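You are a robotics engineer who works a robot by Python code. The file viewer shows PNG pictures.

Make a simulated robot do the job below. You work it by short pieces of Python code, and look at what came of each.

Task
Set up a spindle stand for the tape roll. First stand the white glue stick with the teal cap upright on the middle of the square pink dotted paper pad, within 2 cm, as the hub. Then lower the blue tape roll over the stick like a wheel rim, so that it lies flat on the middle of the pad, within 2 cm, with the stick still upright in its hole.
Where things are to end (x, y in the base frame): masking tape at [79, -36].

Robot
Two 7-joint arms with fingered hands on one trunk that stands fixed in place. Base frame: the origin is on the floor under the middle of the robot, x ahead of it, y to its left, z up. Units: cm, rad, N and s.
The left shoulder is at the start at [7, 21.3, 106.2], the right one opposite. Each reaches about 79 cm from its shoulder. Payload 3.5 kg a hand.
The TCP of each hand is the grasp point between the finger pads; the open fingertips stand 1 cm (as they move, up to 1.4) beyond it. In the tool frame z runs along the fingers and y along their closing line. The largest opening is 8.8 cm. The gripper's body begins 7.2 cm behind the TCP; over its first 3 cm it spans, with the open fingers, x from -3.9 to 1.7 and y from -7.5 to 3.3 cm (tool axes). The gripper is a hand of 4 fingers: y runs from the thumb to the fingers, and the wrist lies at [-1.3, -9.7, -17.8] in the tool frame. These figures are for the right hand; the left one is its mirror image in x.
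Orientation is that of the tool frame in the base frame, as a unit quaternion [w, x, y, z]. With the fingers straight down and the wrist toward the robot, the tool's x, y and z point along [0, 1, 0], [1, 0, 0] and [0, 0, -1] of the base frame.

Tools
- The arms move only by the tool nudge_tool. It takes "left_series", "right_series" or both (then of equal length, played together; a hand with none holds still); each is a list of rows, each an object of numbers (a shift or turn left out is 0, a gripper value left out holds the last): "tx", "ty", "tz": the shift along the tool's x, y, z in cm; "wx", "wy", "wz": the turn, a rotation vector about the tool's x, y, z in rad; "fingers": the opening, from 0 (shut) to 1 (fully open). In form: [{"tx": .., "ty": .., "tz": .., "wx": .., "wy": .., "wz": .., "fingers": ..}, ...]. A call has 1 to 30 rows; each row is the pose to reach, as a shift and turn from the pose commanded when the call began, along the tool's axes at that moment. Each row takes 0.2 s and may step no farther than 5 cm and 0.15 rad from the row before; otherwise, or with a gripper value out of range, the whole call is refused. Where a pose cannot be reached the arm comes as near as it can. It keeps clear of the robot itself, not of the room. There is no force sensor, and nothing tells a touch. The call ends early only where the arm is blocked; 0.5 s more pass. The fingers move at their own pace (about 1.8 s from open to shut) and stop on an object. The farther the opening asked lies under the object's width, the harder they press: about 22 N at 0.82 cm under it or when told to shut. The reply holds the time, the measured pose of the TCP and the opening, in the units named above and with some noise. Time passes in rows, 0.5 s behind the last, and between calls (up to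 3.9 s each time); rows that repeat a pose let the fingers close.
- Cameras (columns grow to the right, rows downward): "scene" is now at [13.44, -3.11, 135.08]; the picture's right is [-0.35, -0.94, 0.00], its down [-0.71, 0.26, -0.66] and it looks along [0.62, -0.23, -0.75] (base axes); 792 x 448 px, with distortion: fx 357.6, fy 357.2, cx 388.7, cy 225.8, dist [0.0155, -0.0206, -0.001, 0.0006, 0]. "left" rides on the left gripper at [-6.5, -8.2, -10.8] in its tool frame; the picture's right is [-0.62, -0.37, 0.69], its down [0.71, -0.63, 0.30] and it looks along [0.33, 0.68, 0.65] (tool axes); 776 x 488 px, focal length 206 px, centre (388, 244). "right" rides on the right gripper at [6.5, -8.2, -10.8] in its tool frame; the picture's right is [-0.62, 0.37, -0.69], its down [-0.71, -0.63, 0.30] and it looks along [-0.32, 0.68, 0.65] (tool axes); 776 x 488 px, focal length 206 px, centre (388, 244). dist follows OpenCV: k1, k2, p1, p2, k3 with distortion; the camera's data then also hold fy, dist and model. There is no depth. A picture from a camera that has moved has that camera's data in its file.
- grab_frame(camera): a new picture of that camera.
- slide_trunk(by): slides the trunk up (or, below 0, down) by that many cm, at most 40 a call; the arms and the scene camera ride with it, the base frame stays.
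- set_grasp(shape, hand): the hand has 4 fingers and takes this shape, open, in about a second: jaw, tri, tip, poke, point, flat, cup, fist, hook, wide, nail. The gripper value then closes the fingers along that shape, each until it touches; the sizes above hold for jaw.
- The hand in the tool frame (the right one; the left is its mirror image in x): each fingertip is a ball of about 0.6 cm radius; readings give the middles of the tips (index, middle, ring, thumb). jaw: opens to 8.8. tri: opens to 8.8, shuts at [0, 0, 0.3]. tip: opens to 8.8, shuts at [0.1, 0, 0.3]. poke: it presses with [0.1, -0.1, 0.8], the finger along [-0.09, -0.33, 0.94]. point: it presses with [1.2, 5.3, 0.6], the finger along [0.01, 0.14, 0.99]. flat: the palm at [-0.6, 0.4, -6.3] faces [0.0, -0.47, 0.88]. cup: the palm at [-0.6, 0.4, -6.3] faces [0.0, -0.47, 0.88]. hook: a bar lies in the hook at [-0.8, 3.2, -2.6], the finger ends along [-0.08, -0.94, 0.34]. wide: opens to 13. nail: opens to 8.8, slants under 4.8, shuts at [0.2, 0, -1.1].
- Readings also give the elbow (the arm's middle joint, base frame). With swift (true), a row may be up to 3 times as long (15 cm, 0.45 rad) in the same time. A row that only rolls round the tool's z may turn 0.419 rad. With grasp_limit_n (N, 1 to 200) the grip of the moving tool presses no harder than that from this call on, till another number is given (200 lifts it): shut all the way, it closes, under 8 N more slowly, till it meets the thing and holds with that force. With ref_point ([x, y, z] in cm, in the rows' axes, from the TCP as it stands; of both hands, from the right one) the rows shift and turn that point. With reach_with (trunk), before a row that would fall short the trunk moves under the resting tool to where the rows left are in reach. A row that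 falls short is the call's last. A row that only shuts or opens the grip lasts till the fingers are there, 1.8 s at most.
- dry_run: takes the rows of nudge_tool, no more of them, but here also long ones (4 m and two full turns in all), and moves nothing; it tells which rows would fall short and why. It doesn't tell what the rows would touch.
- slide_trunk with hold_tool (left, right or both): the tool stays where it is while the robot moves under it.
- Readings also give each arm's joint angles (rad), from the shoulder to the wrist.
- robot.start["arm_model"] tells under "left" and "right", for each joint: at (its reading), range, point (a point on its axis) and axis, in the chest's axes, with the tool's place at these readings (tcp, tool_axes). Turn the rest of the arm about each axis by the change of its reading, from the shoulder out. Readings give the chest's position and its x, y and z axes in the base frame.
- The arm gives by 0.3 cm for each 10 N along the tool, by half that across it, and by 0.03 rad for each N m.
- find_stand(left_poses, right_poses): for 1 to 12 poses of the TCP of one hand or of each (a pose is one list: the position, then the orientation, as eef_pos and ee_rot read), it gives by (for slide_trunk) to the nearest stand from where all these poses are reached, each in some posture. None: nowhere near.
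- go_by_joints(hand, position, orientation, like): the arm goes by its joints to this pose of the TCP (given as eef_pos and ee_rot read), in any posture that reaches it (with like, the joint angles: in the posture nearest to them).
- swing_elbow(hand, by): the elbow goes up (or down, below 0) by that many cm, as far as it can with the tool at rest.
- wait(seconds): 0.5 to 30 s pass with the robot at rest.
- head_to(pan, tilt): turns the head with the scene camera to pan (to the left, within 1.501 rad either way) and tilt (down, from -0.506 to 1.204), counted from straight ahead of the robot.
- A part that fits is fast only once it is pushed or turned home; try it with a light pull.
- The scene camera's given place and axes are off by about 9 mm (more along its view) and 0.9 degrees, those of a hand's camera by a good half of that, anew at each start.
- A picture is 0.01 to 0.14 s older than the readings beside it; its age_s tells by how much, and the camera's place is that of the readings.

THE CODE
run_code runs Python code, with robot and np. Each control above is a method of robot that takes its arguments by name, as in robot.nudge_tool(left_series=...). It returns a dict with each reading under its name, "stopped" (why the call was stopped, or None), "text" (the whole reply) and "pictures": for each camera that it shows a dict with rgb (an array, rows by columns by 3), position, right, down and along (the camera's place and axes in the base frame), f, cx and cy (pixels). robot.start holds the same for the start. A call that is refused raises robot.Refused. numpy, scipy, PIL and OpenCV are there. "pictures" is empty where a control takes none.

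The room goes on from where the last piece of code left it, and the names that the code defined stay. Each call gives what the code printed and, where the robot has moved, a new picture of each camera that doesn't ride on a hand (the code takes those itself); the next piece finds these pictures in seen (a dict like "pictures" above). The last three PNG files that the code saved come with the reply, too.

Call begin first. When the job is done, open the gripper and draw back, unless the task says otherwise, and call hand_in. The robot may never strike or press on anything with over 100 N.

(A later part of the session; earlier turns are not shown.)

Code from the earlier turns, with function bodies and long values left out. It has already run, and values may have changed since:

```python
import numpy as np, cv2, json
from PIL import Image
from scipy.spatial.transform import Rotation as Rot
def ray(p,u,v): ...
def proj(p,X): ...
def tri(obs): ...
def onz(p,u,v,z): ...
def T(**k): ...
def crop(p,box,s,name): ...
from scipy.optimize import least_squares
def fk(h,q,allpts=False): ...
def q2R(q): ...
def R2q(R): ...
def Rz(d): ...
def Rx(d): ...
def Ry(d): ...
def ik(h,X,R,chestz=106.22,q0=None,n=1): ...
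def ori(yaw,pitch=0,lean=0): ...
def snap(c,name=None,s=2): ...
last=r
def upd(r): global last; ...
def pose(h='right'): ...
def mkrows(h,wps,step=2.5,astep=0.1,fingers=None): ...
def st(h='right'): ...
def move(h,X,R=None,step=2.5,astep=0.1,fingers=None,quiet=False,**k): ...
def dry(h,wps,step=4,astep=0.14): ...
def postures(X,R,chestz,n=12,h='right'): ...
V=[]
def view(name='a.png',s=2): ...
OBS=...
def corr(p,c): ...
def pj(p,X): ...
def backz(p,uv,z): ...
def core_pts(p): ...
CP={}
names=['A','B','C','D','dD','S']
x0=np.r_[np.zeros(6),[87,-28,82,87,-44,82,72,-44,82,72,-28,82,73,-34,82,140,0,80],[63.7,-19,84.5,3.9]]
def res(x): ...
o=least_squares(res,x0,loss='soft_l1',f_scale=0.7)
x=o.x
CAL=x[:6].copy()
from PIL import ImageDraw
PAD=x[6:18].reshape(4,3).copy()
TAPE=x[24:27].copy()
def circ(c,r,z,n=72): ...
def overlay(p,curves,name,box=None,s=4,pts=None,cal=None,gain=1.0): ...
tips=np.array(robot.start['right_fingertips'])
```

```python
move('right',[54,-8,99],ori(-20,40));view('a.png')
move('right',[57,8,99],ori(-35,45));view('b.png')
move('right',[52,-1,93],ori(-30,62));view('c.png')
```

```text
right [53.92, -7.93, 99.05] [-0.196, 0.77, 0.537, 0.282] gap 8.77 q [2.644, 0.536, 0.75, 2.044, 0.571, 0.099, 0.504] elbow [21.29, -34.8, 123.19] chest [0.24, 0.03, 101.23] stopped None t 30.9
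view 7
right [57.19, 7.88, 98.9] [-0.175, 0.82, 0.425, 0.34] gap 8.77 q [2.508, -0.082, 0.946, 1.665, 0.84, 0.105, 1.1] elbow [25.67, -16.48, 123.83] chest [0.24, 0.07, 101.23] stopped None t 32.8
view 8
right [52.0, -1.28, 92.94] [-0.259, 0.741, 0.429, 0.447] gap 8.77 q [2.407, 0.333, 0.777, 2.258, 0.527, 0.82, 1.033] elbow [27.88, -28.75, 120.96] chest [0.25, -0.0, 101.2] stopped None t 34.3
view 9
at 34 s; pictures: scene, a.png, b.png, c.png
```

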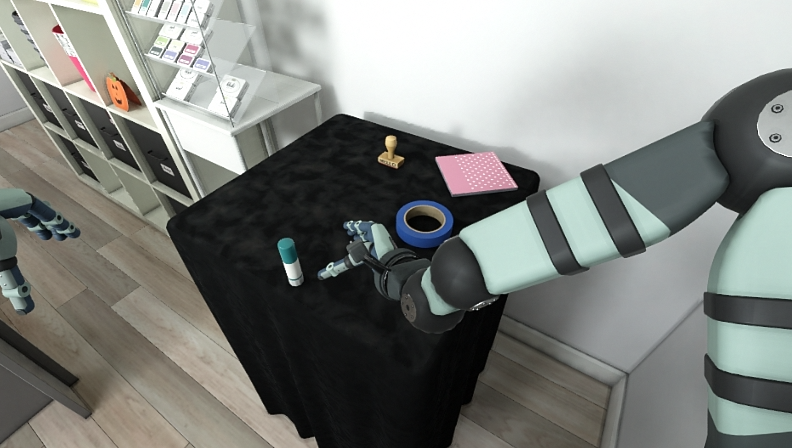

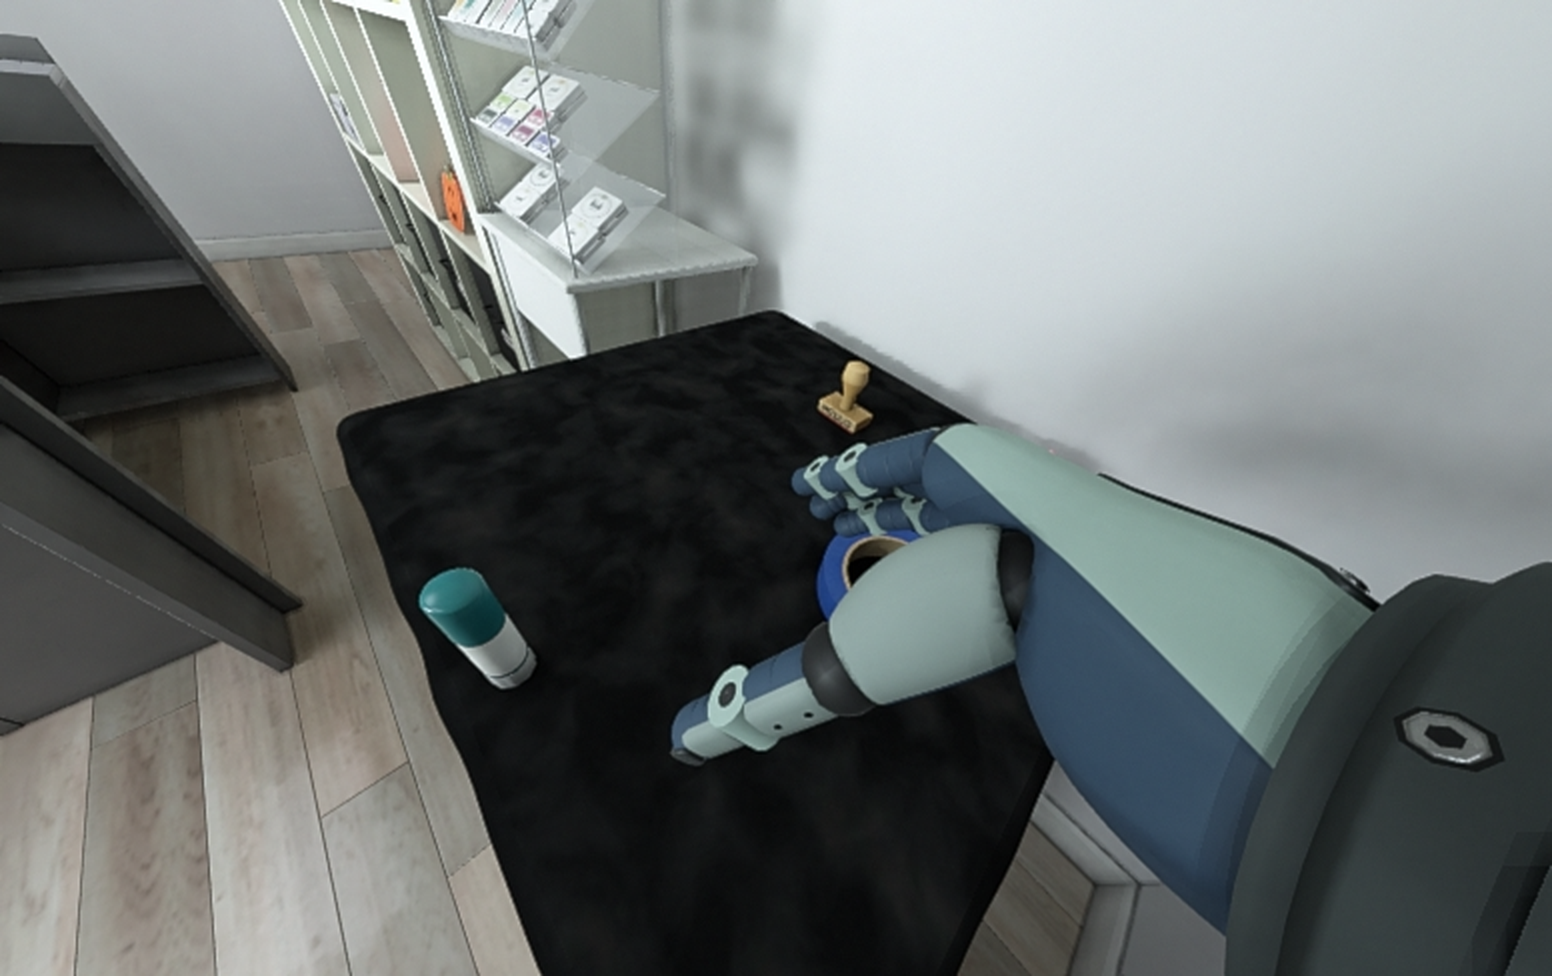

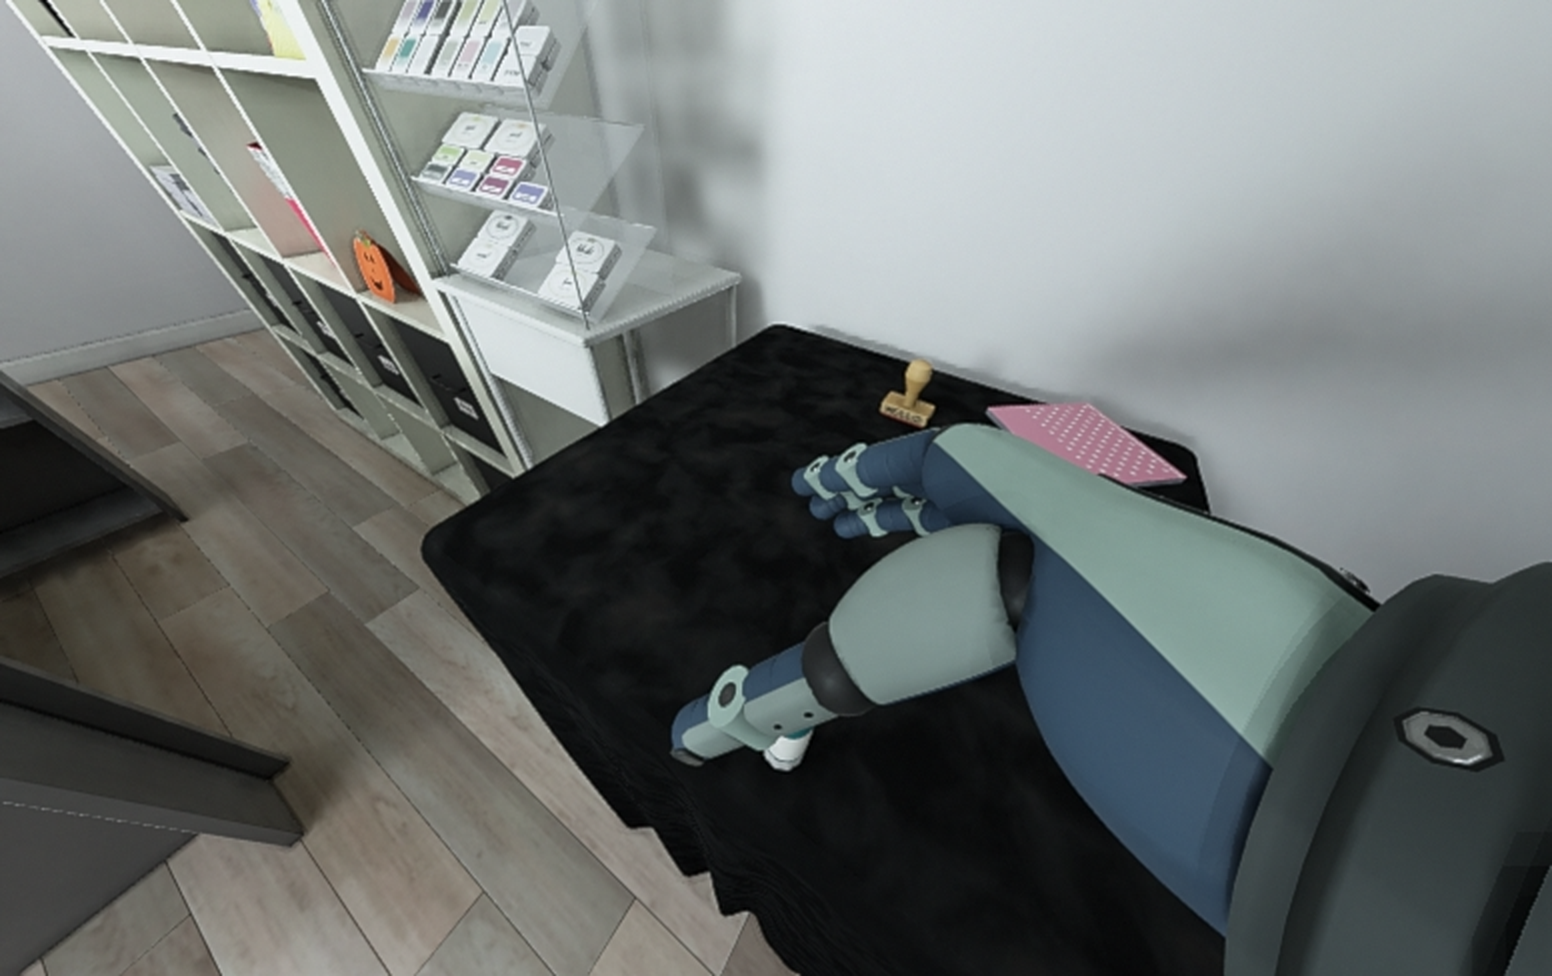

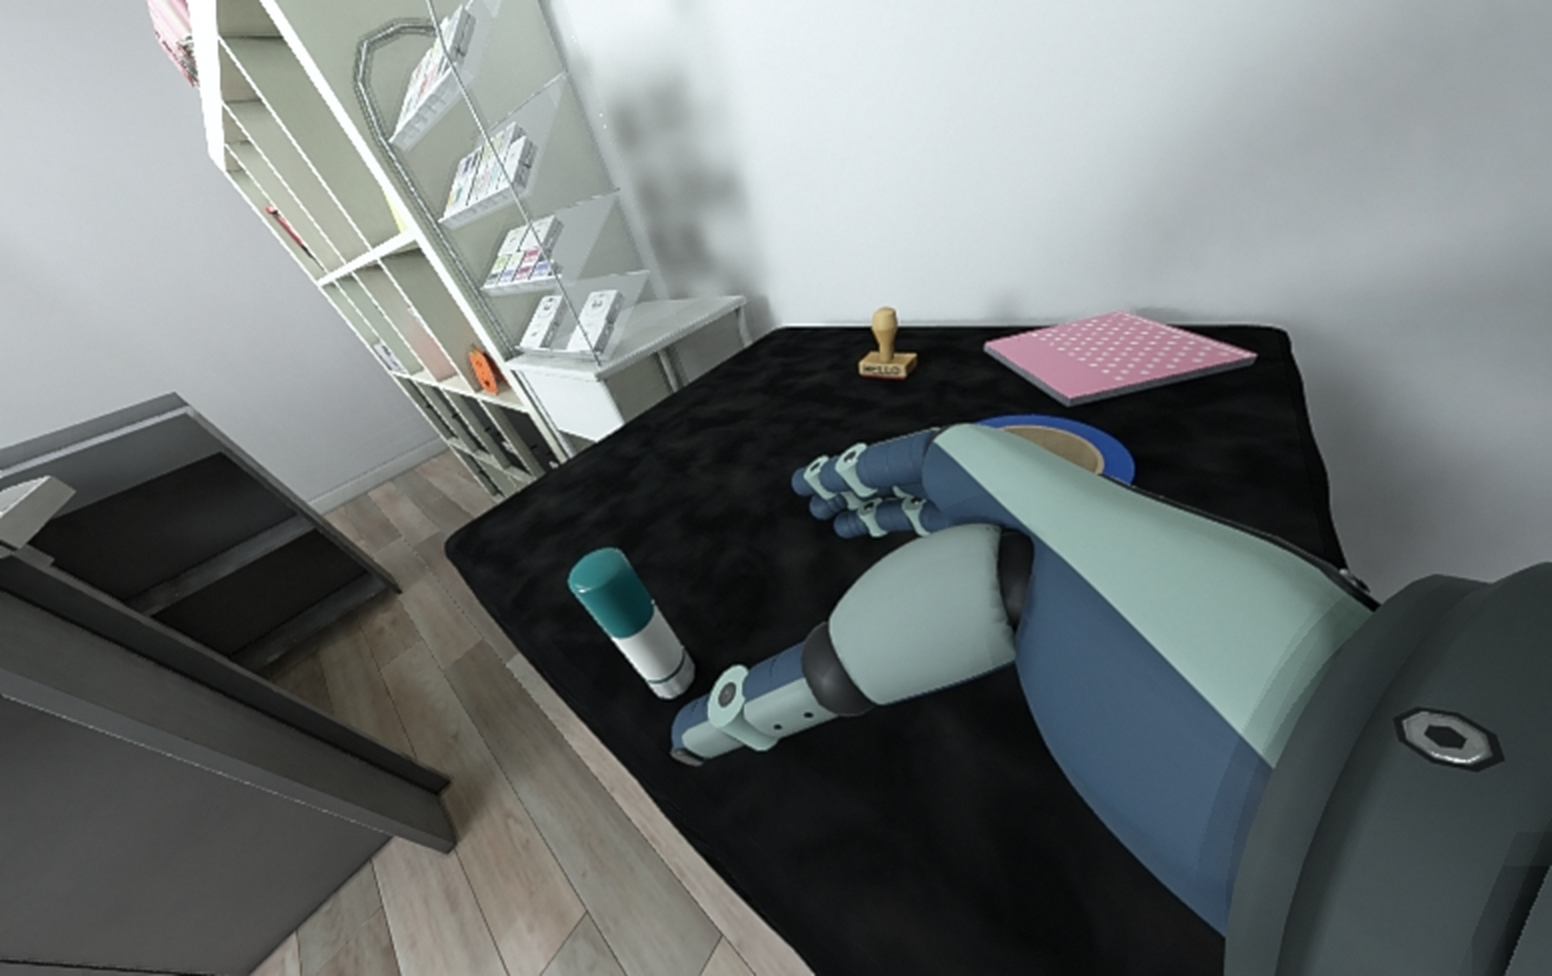

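```python
def stick_contour(p,box,thr=50):
    x0,y0,x1,y1=box
    im=cv2.resize(p['rgb'][y0:y1,x0:x1].astype(np.float32),None,fx=4,fy=4,interpolation=cv2.INTER_CUBIC)
    R_,G_,B_=im[...,0],im[...,1],im[...,2]
    teal=(G_-R_>14)&(G_>35);white=(im.min(2)>thr)&(np.abs(R_-B_)<12+0.05*R_)
    m=cv2.morphologyEx((teal|white).astype(np.uint8),cv2.MORPH_CLOSE,np.ones((9,9),np.uint8))
    m=cv2.morphologyEx(m,cv2.MORPH_OPEN,np.ones((9,9),np.uint8))
    n,l=cv2.connectedComponents(m);k=np.bincount(l[teal&(l>0)]).argmax()
    c=max(cv2.findContours((l==k).astype(np.uint8),cv2.RETR_EXTERNAL,cv2.CHAIN_APPROX_NONE)[0],key=len)[:,0]
    return (c[::6]+.5)/4-.5+[x0,y0]
def hulld(p,X,pts):
    h=cv2.convexHull(pj(p,X).astype(np.float32))[:,0].astype(float)
    a=h;b=np.roll(h,-1,0);e=b-a;L=np.linalg.norm(e,axis=1);ok=L>1e-3;a=a[ok];e=e[ok]/L[ok,None];n=np.stack([e[:,1],-e[:,0]],1)
    if ((h.mean(0)-a)*n).sum(1).mean()>0:n=-n
    return ((pts[:,None]-a[None])*n[None]).sum(2).max(1)
SC={7:stick_contour(V[7],(200,275,280,352),70),9:stick_contour(V[9],(275,265,352,351),70)}
def f(x):
    X=np.r_[circ(x,x[2],x[3]),circ(x,x[2]-0.03,x[4])]
    return np.concatenate([hulld(corr(V[i],CAL),X,c) for i,c in SC.items()]+[[(x[4]-82.3)/0.05]])
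o=least_squares(f,[56.3,7,1.3,91,82.3],loss='soft_l1',f_scale=0.5,diff_step=1e-4);ST=o.x;print(ST.round(2),np.sqrt(np.mean(o.fun**2)))
for i,n,box in [(7,'a.png',(190,260,300,360)),(9,'b.png',(260,260,370,360))]:
    overlay(V[i],[circ(ST,ST[2],ST[3]),circ(ST,ST[2],ST[4]),circ(ST,ST[2],ST[3]-3.2)],n,box,8,gain=1.5)
```

```text
[56.06  6.89  1.31 91.76 82.42] 0.8175296740773347
at 34 s; pictures: a.png, b.png
```

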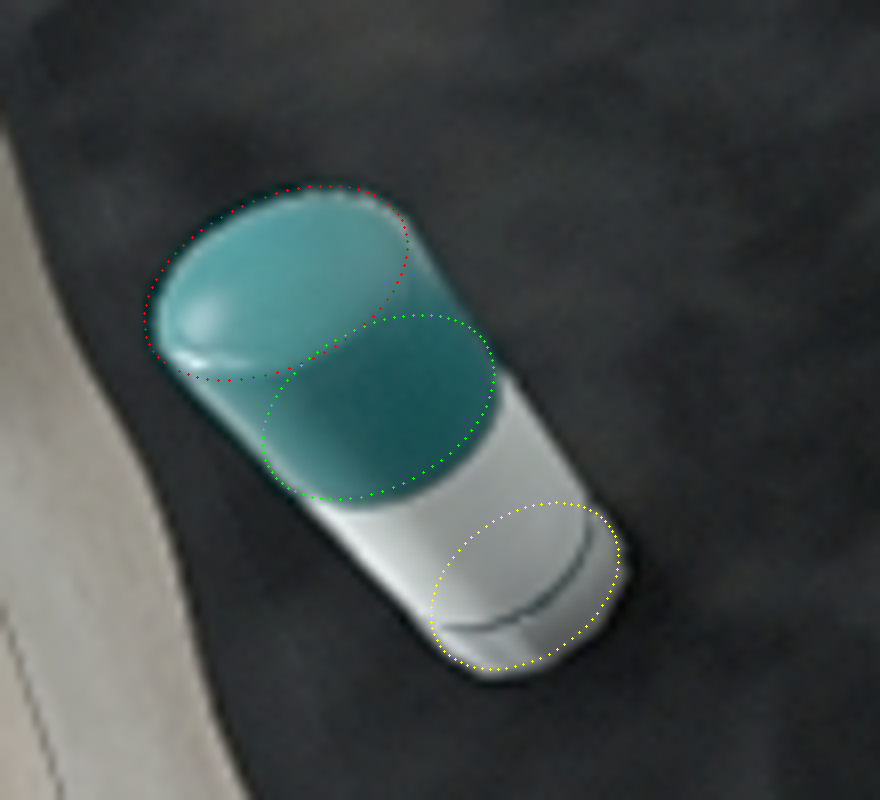

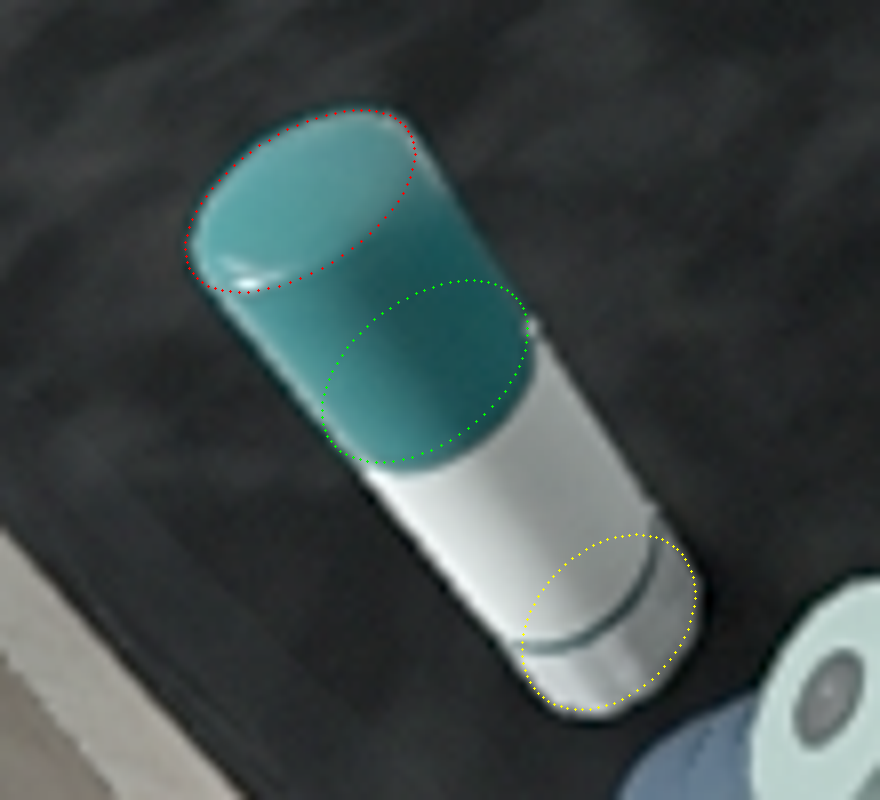

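```python
def grip(f,n=1,**k):
    r=upd(robot.nudge_tool(right_series=[{'fingers':float(f)}]*n,**k));print('grip',round(f,3),'gap',r['right_finger_gap'],r['right_fingertips'],r['stopped']);return r
move('right',[51,-3,96],ori(-30,65))
grip(4.5/8.8);grip(2.6/8.8);view('a.png');grip(1.85/8.8)
upd(robot.set_grasp(shape='tri',hand='right'));print(last['right_fingertips'])
grip(4.5/8.8);grip(2.6/8.8);view('b.png');grip(1.85/8.8)
```

```text
right [50.96, -2.67, 96.1] [-0.269, 0.732, 0.424, 0.461] gap 8.77 q [2.498, 0.429, 0.775, 2.321, 0.513, 0.784, 1.016] elbow [25.21, -31.95, 122.17] chest [0.24, 0.04, 101.2] stopped None t 35.2
grip 0.511 gap 4.34 [[0.49, 2.77, 0.42], [-0.88, 2.92, 0.25], [-2.27, 2.96, -0.07], [0.01, -2.61, 0.38]] None
grip 0.295 gap 2.72 [[0.45, 1.81, 0.34], [-0.85, 1.93, 0.27], [-2.31, 2.0, 0.01], [0.02, -1.86, 0.2]] None
view 10
grip 0.21 gap 1.92 [[0.47, 1.45, 0.34], [-0.91, 1.42, 0.3], [-2.26, 1.59, 0.02], [0.03, -1.29, 0.06]] None
[[0.64, 4.69, 0.28], [-0.67, 4.9, 0.39], [-2.04, -0.64, -4.37], [0.01, -4.92, 0.2]]
grip 0.511 gap 4.53 [[0.71, 2.8, 0.19], [-0.73, 2.88, 0.28], [-2.09, -0.56, -4.62], [0.03, -2.91, 0.22]] None
grip 0.295 gap 2.55 [[0.69, 1.87, 0.21], [-0.67, 1.7, 0.25], [-2.07, -0.63, -4.74], [0.04, -1.63, 0.15]] None
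view 11
grip 0.21 gap 1.99 [[0.65, 1.47, 0.38], [-0.68, 1.4, 0.24], [-2.08, -0.56, -4.54], [0.05, -1.44, 0.2]] None
at 43 s; pictures: scene, a.png, b.png
```

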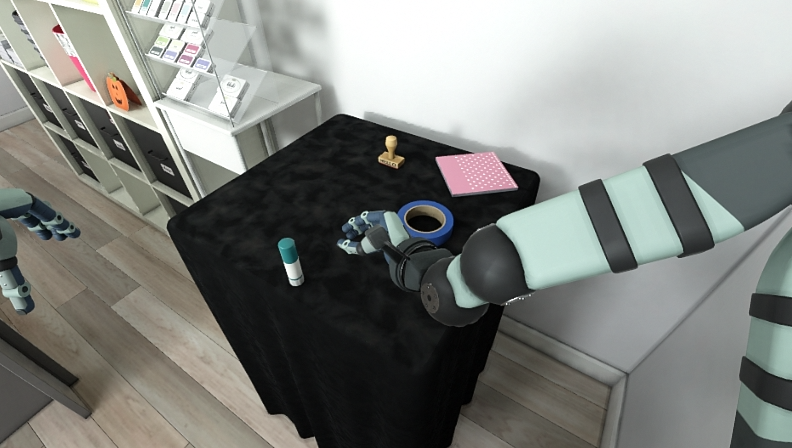

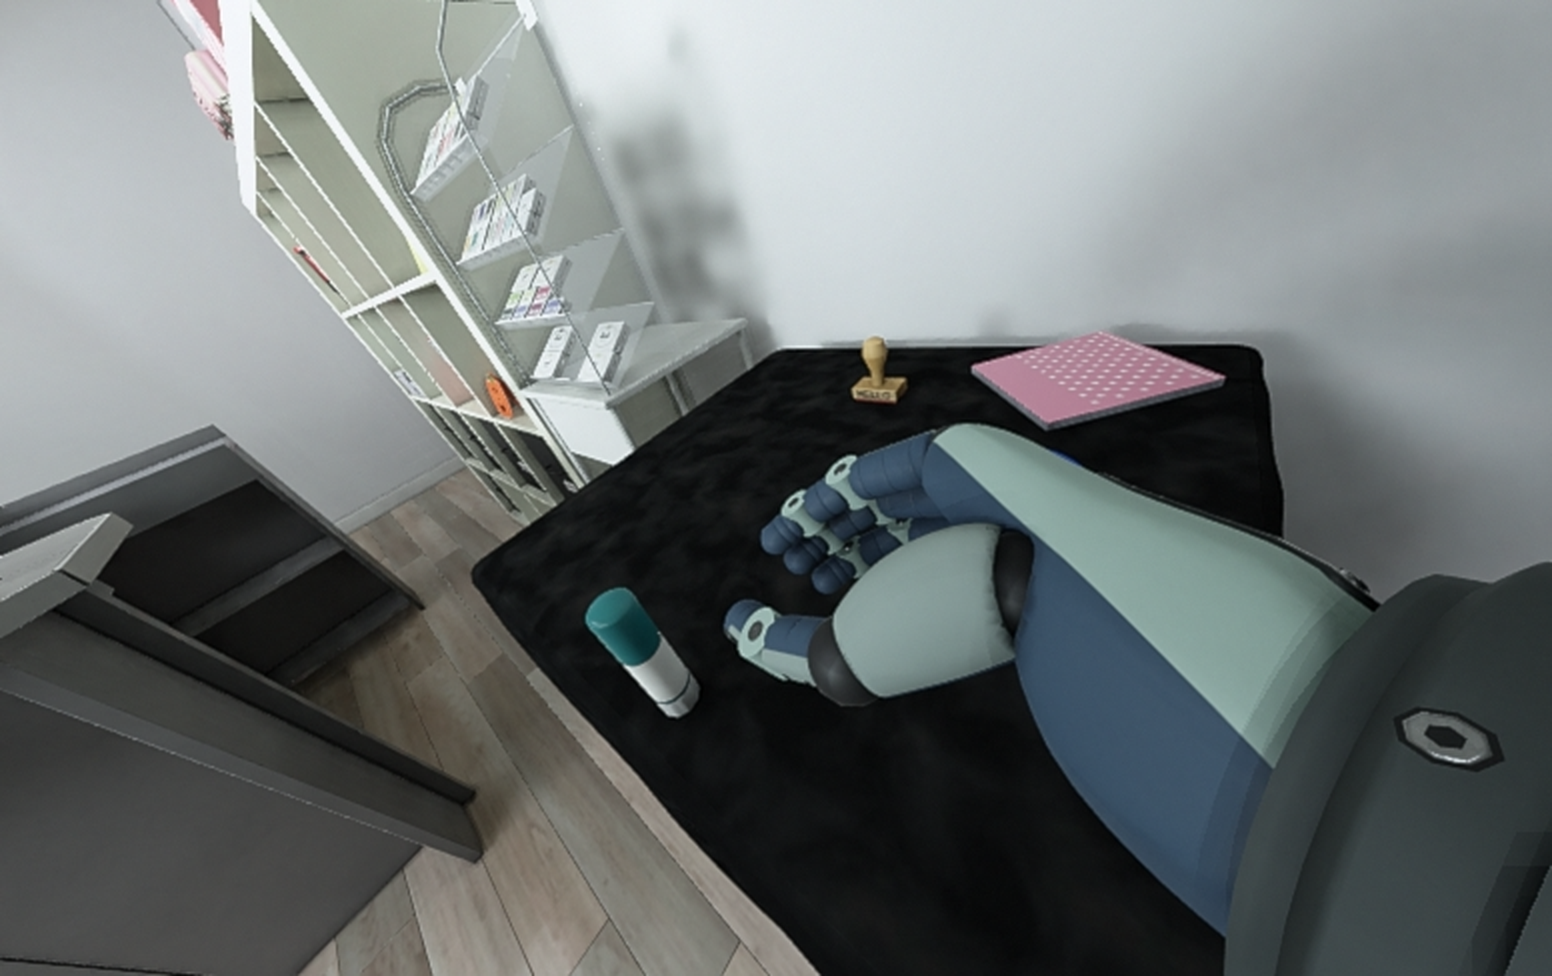

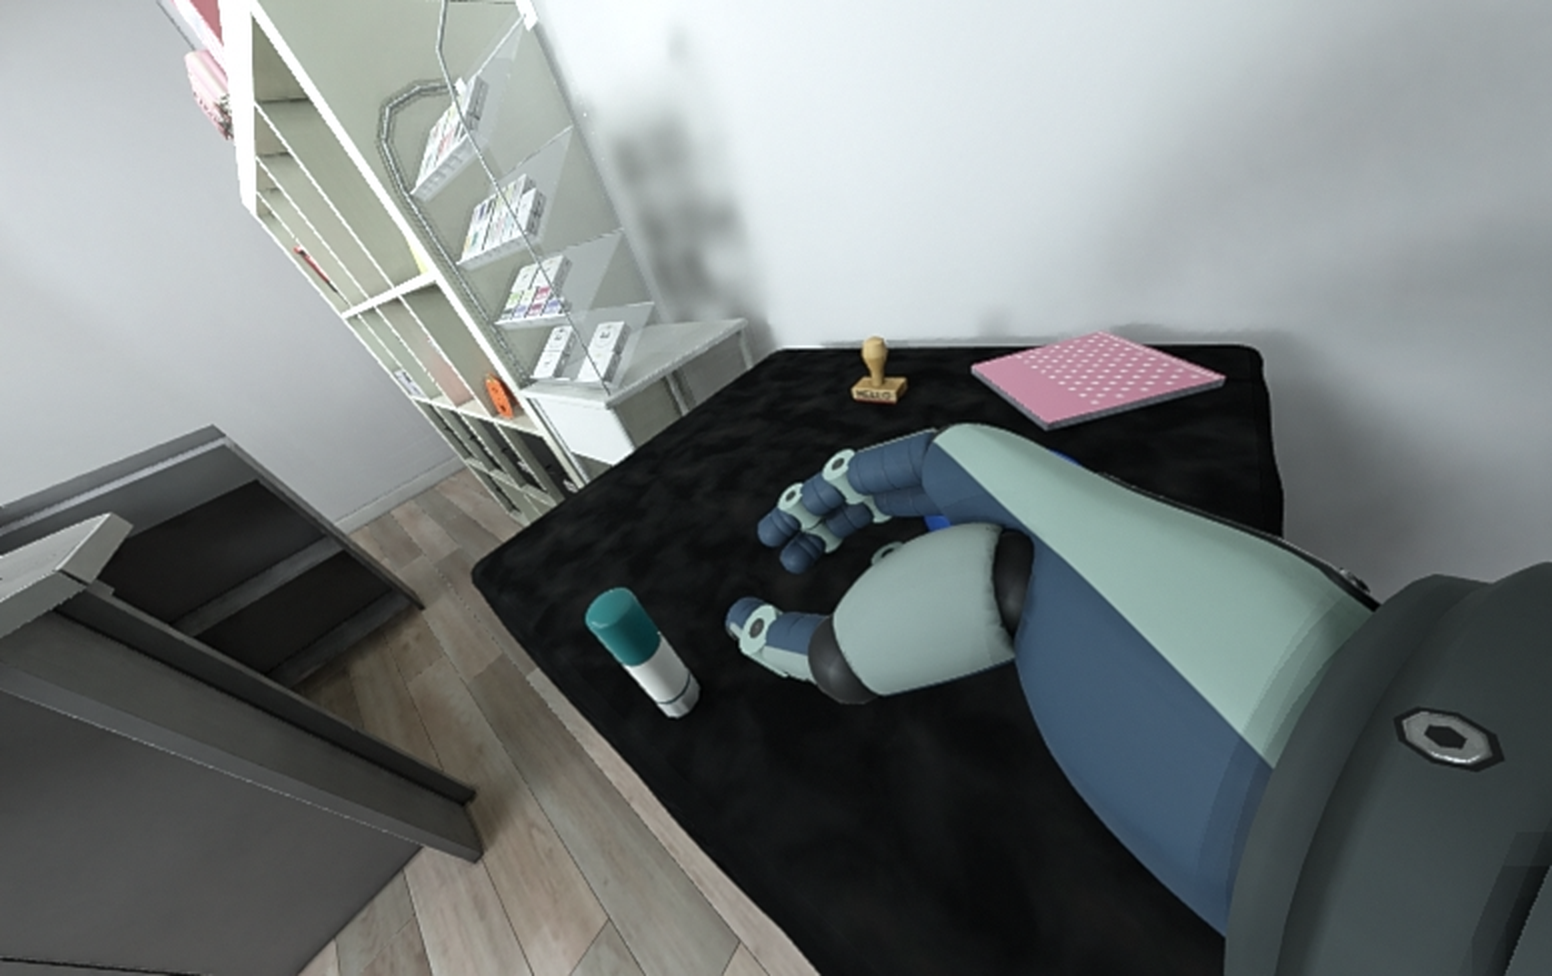

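```python
grip(0.72)
Rg=ori(-30,70);hz=Rg[:,2].copy();hz[2]=0;hz/=np.linalg.norm(hz)
G=np.array([ST[0],ST[1],87.2])-0.05*Rg[:,2]
dry('right',[(G-5*hz,Rg),(G,Rg),(G+[0,0,8],Rg),([79.1,-35.9,94],ori(-62,70)),([79.1,-35.9,88.1],ori(-62,70))],step=5,astep=.15)
move('right',G-5.5*hz+[0,0,1],Rg,step=1.5);p=view('a.png')
overlay(p,[circ(ST,ST[2],ST[3]),circ(ST,ST[2],ST[4])],'b.png',(260,200,480,380),5,[(p['X']+p['R']@np.array(t),0.6) for t in last['right_fingertips']],gain=1.5)
```

```text
grip 0.72 gap 6.11 [[0.65, 3.72, 0.27], [-0.66, 3.82, 0.43], [-2.08, -0.56, -4.54], [0.03, -3.82, 0.28]] None
every row is in reach
right fingertips at the last pose, as now bent (base frame): [[81.3, -39.0, 88.6], [80.9, -39.3, 87.3], [74.4, -37.8, 87.6], [77.5, -32.5, 88.0]]
right [53.32, 2.17, 88.09] [-0.287, 0.709, 0.408, 0.498] gap 6.11 q [2.171, 0.229, 0.71, 2.15, 0.262, 1.089, 0.908] elbow [32.43, -26.11, 115.75] chest [0.28, 0.07, 101.2] stopped None t 46.7
view 12
at 47 s; pictures: scene, a.png, b.png
```

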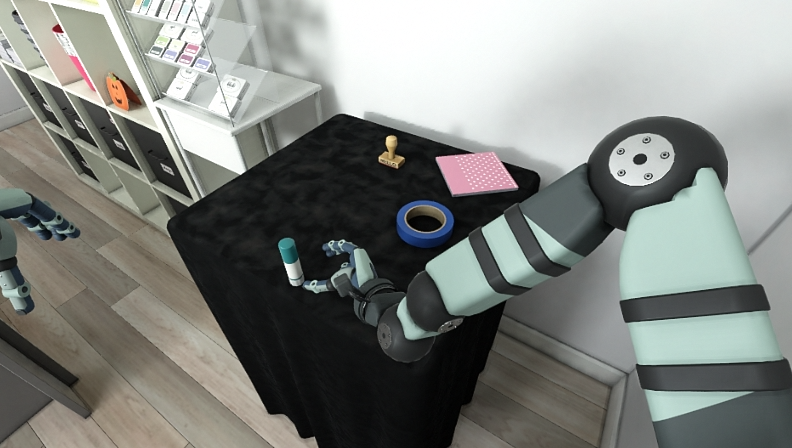

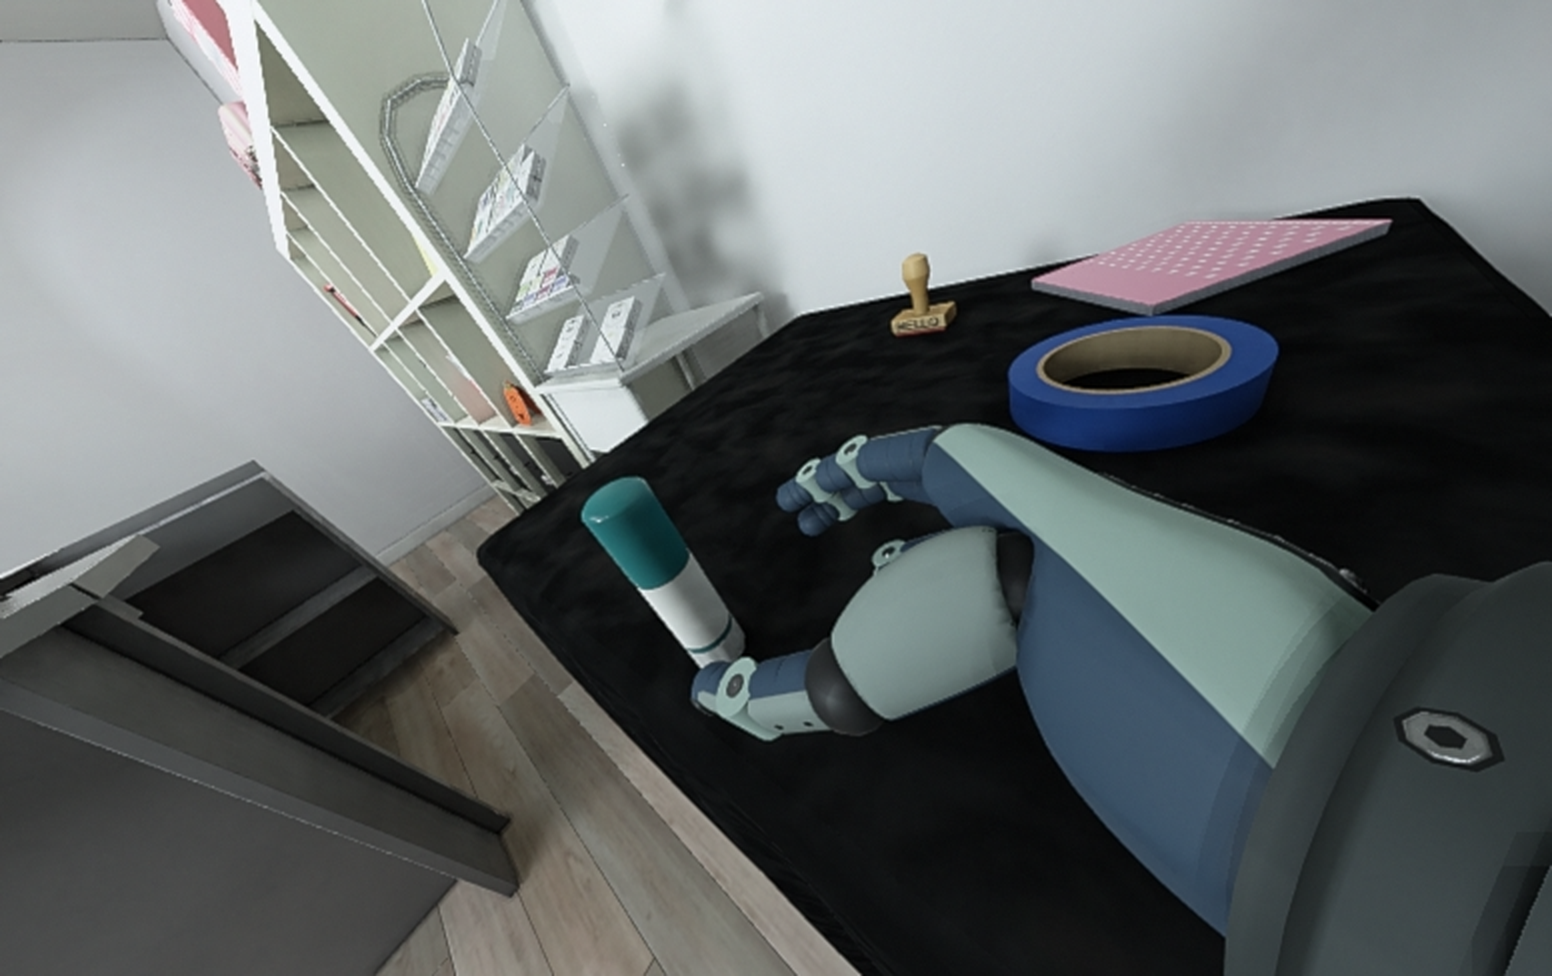

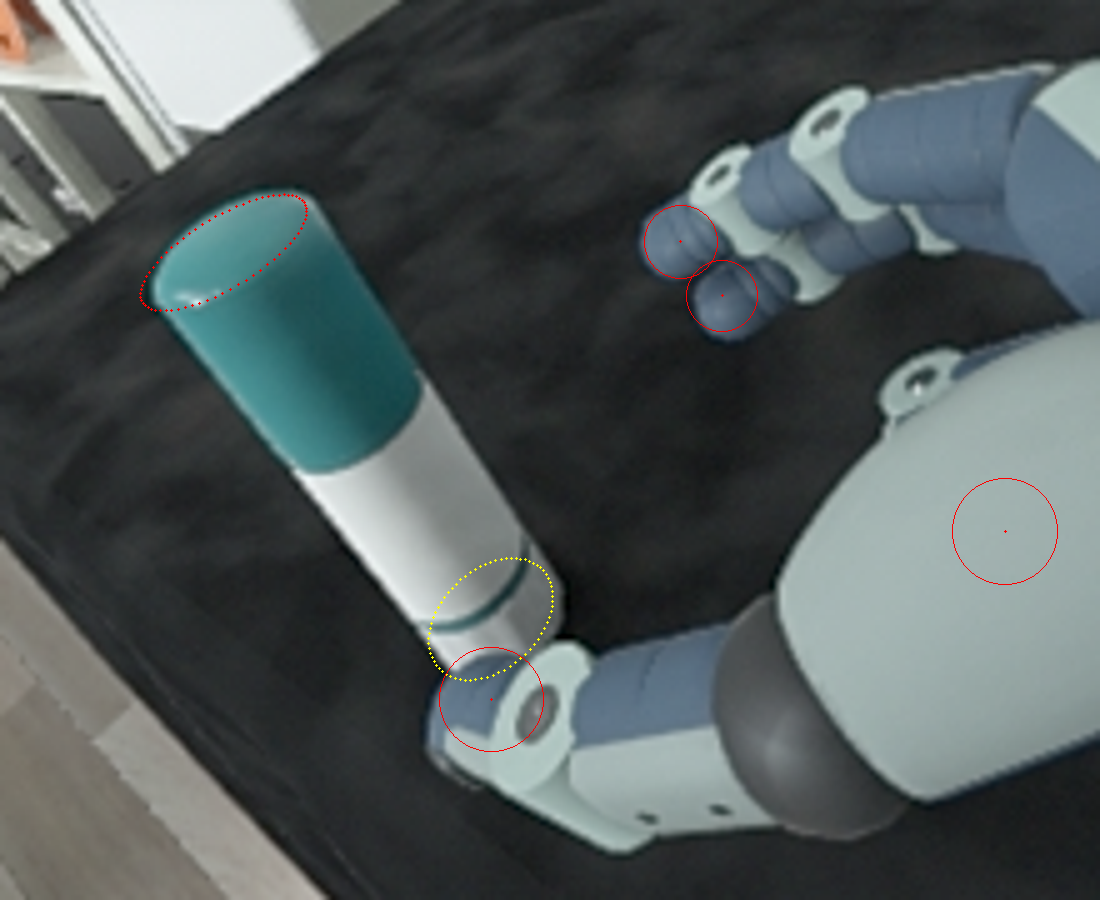

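```python
c=stick_contour(V[12],(288,234,376,326),70);SC[12]=c[c[:,1]<324.5]
SC[10]=stick_contour(V[10],(286,288,354,362),70)
for k in SC:
    def f1(x):
        X=np.r_[circ(x,1.3,91.75),circ(x,1.28,82.25)];return hulld(corr(V[k],CAL),X,SC[k])
    o=least_squares(f1,ST[:2],loss='soft_l1',f_scale=0.5,diff_step=1e-4);print(k,o.x.round(2),np.median(np.abs(o.fun)).round(2))
o=least_squares(f,ST,loss='soft_l1',f_scale=0.5,diff_step=1e-4);ST=o.x;print(ST.round(2),np.sqrt(np.mean(o.fun**2)))
G=np.array([ST[0],ST[1],87.2])-0.05*Rg[:,2]
move('right',G-3*hz,Rg,step=1);move('right',G,Rg,step=0.7);p=view('a.png')
overlay(p,[circ(ST,ST[2],ST[3]),circ(ST,ST[2],ST[4])],'b.png',(290,180,510,360),5,[(p['X']+p['R']@np.array(t),0.6) for t in last['right_fingertips']],gain=1.5)
```

```text
7 [56.05  6.87] 0.24
9 [56.14  6.95] 0.26
12 [56.36  6.94] 0.36
10 [56.14  6.89] 0.22
[55.94  6.74  1.29 91.92 82.88] 1.5698720945481635
right [54.56, 4.16, 87.37] [-0.287, 0.709, 0.408, 0.498] gap 6.11 q [2.108, 0.18, 0.768, 2.065, 0.326, 1.077, 0.934] elbow [33.3, -24.62, 114.54] chest [0.29, 0.09, 101.19] stopped None t 47.7
right [55.71, 6.4, 86.99] [-0.286, 0.709, 0.414, 0.494] gap 6.11 q [2.068, 0.133, 0.817, 1.969, 0.374, 1.028, 0.941] elbow [33.94, -23.3, 113.65] chest [0.28, 0.1, 101.19] stopped None t 49.1
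view 13
at 49 s; pictures: scene, a.png, b.png
```

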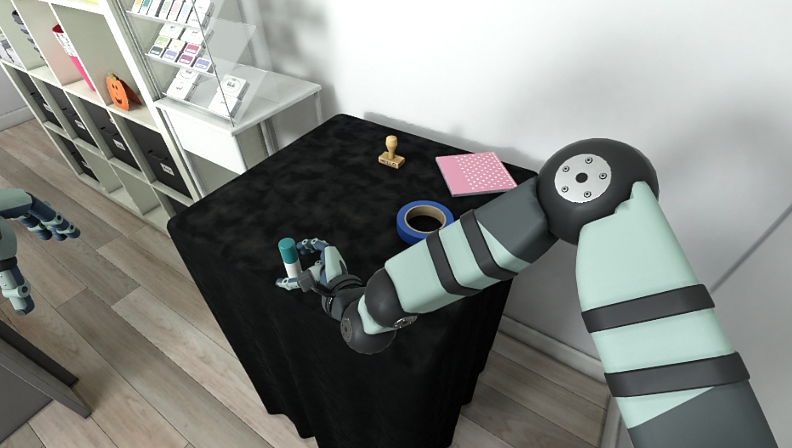

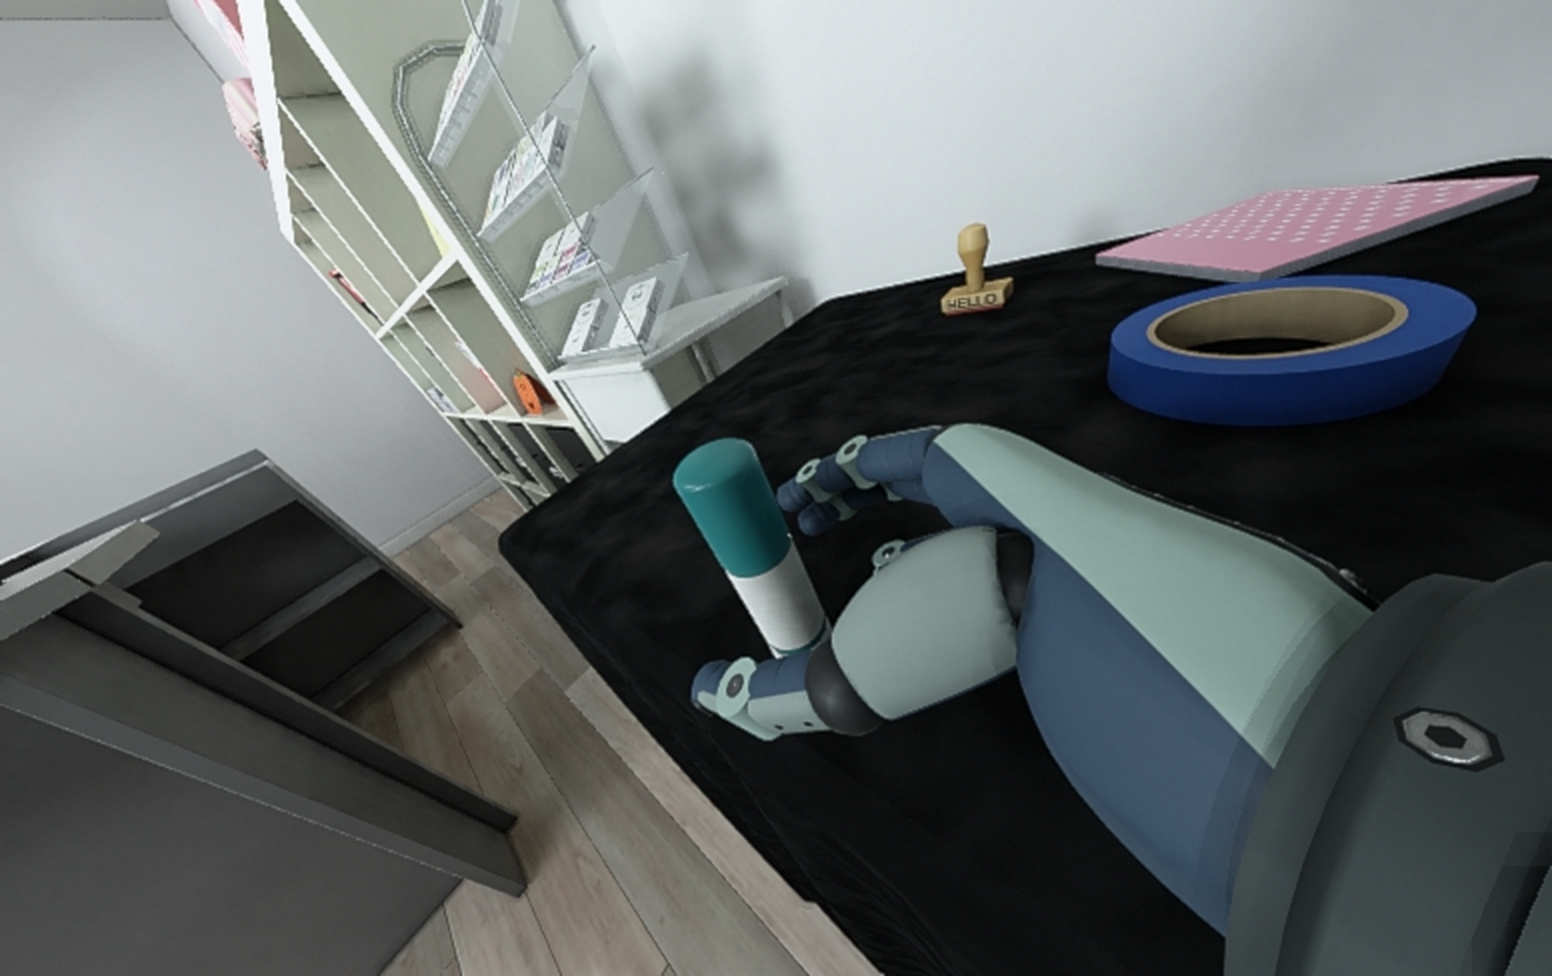

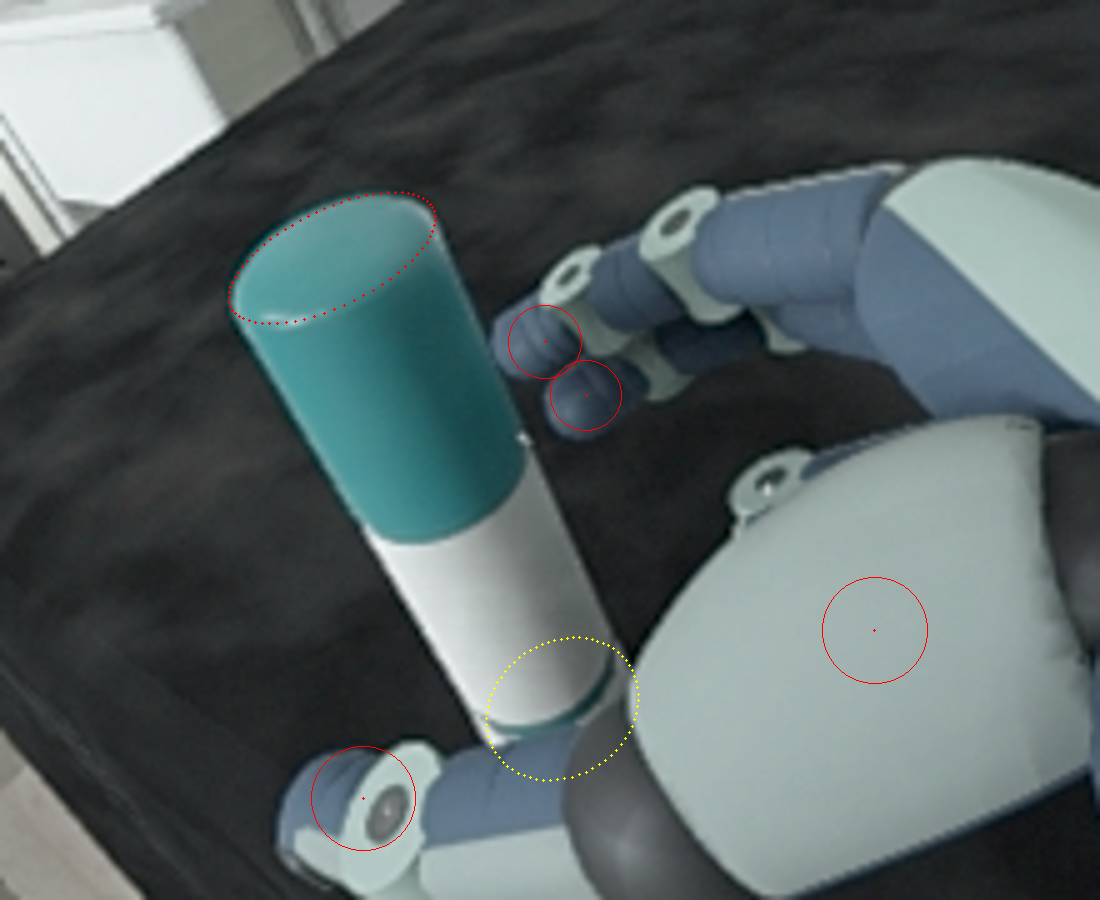

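```python
c=stick_contour(V[13],(332,215,418,326),70);SC[13]=c[(c[:,1]<310)&~((c[:,0]>386)&(c[:,1]<268)&(c[:,1]>236))]
SC[12]=SC[12][SC[12][:,1]<318]
def f(x):
    X=np.r_[circ(x,x[2]-0.1,x[3]),circ(x,x[2],x[3]-.1),circ(x,x[2],x[4])]
    return np.concatenate([hulld(corr(V[i],CAL),X,c) for i,c in SC.items()]+[[(x[4]-82.3)/0.05]])
o=least_squares(f,[56.1,6.9,1.3,91.8,82.3],loss='cauchy',f_scale=0.5,diff_step=1e-4);ST=o.x;print(ST.round(2),np.median(np.abs(o.fun)))
upd(robot.wait(seconds=0.5));st()
pl=snap('left','a.png');print(proj(pl,[[56,7,87]]))
```

```text
[55.99  6.78  1.29 91.97 82.49] 0.3593235878388299
right [55.72, 6.39, 86.99] [-0.286, 0.709, 0.414, 0.494] gap 6.11 q [2.068, 0.133, 0.817, 1.969, 0.374, 1.028, 0.941] elbow [33.94, -23.3, 113.65] chest [0.28, 0.09, 101.19] stopped None t 49.6
[[551.40604685 139.78437204]]
at 50 s; pictures: scene, a.png
```

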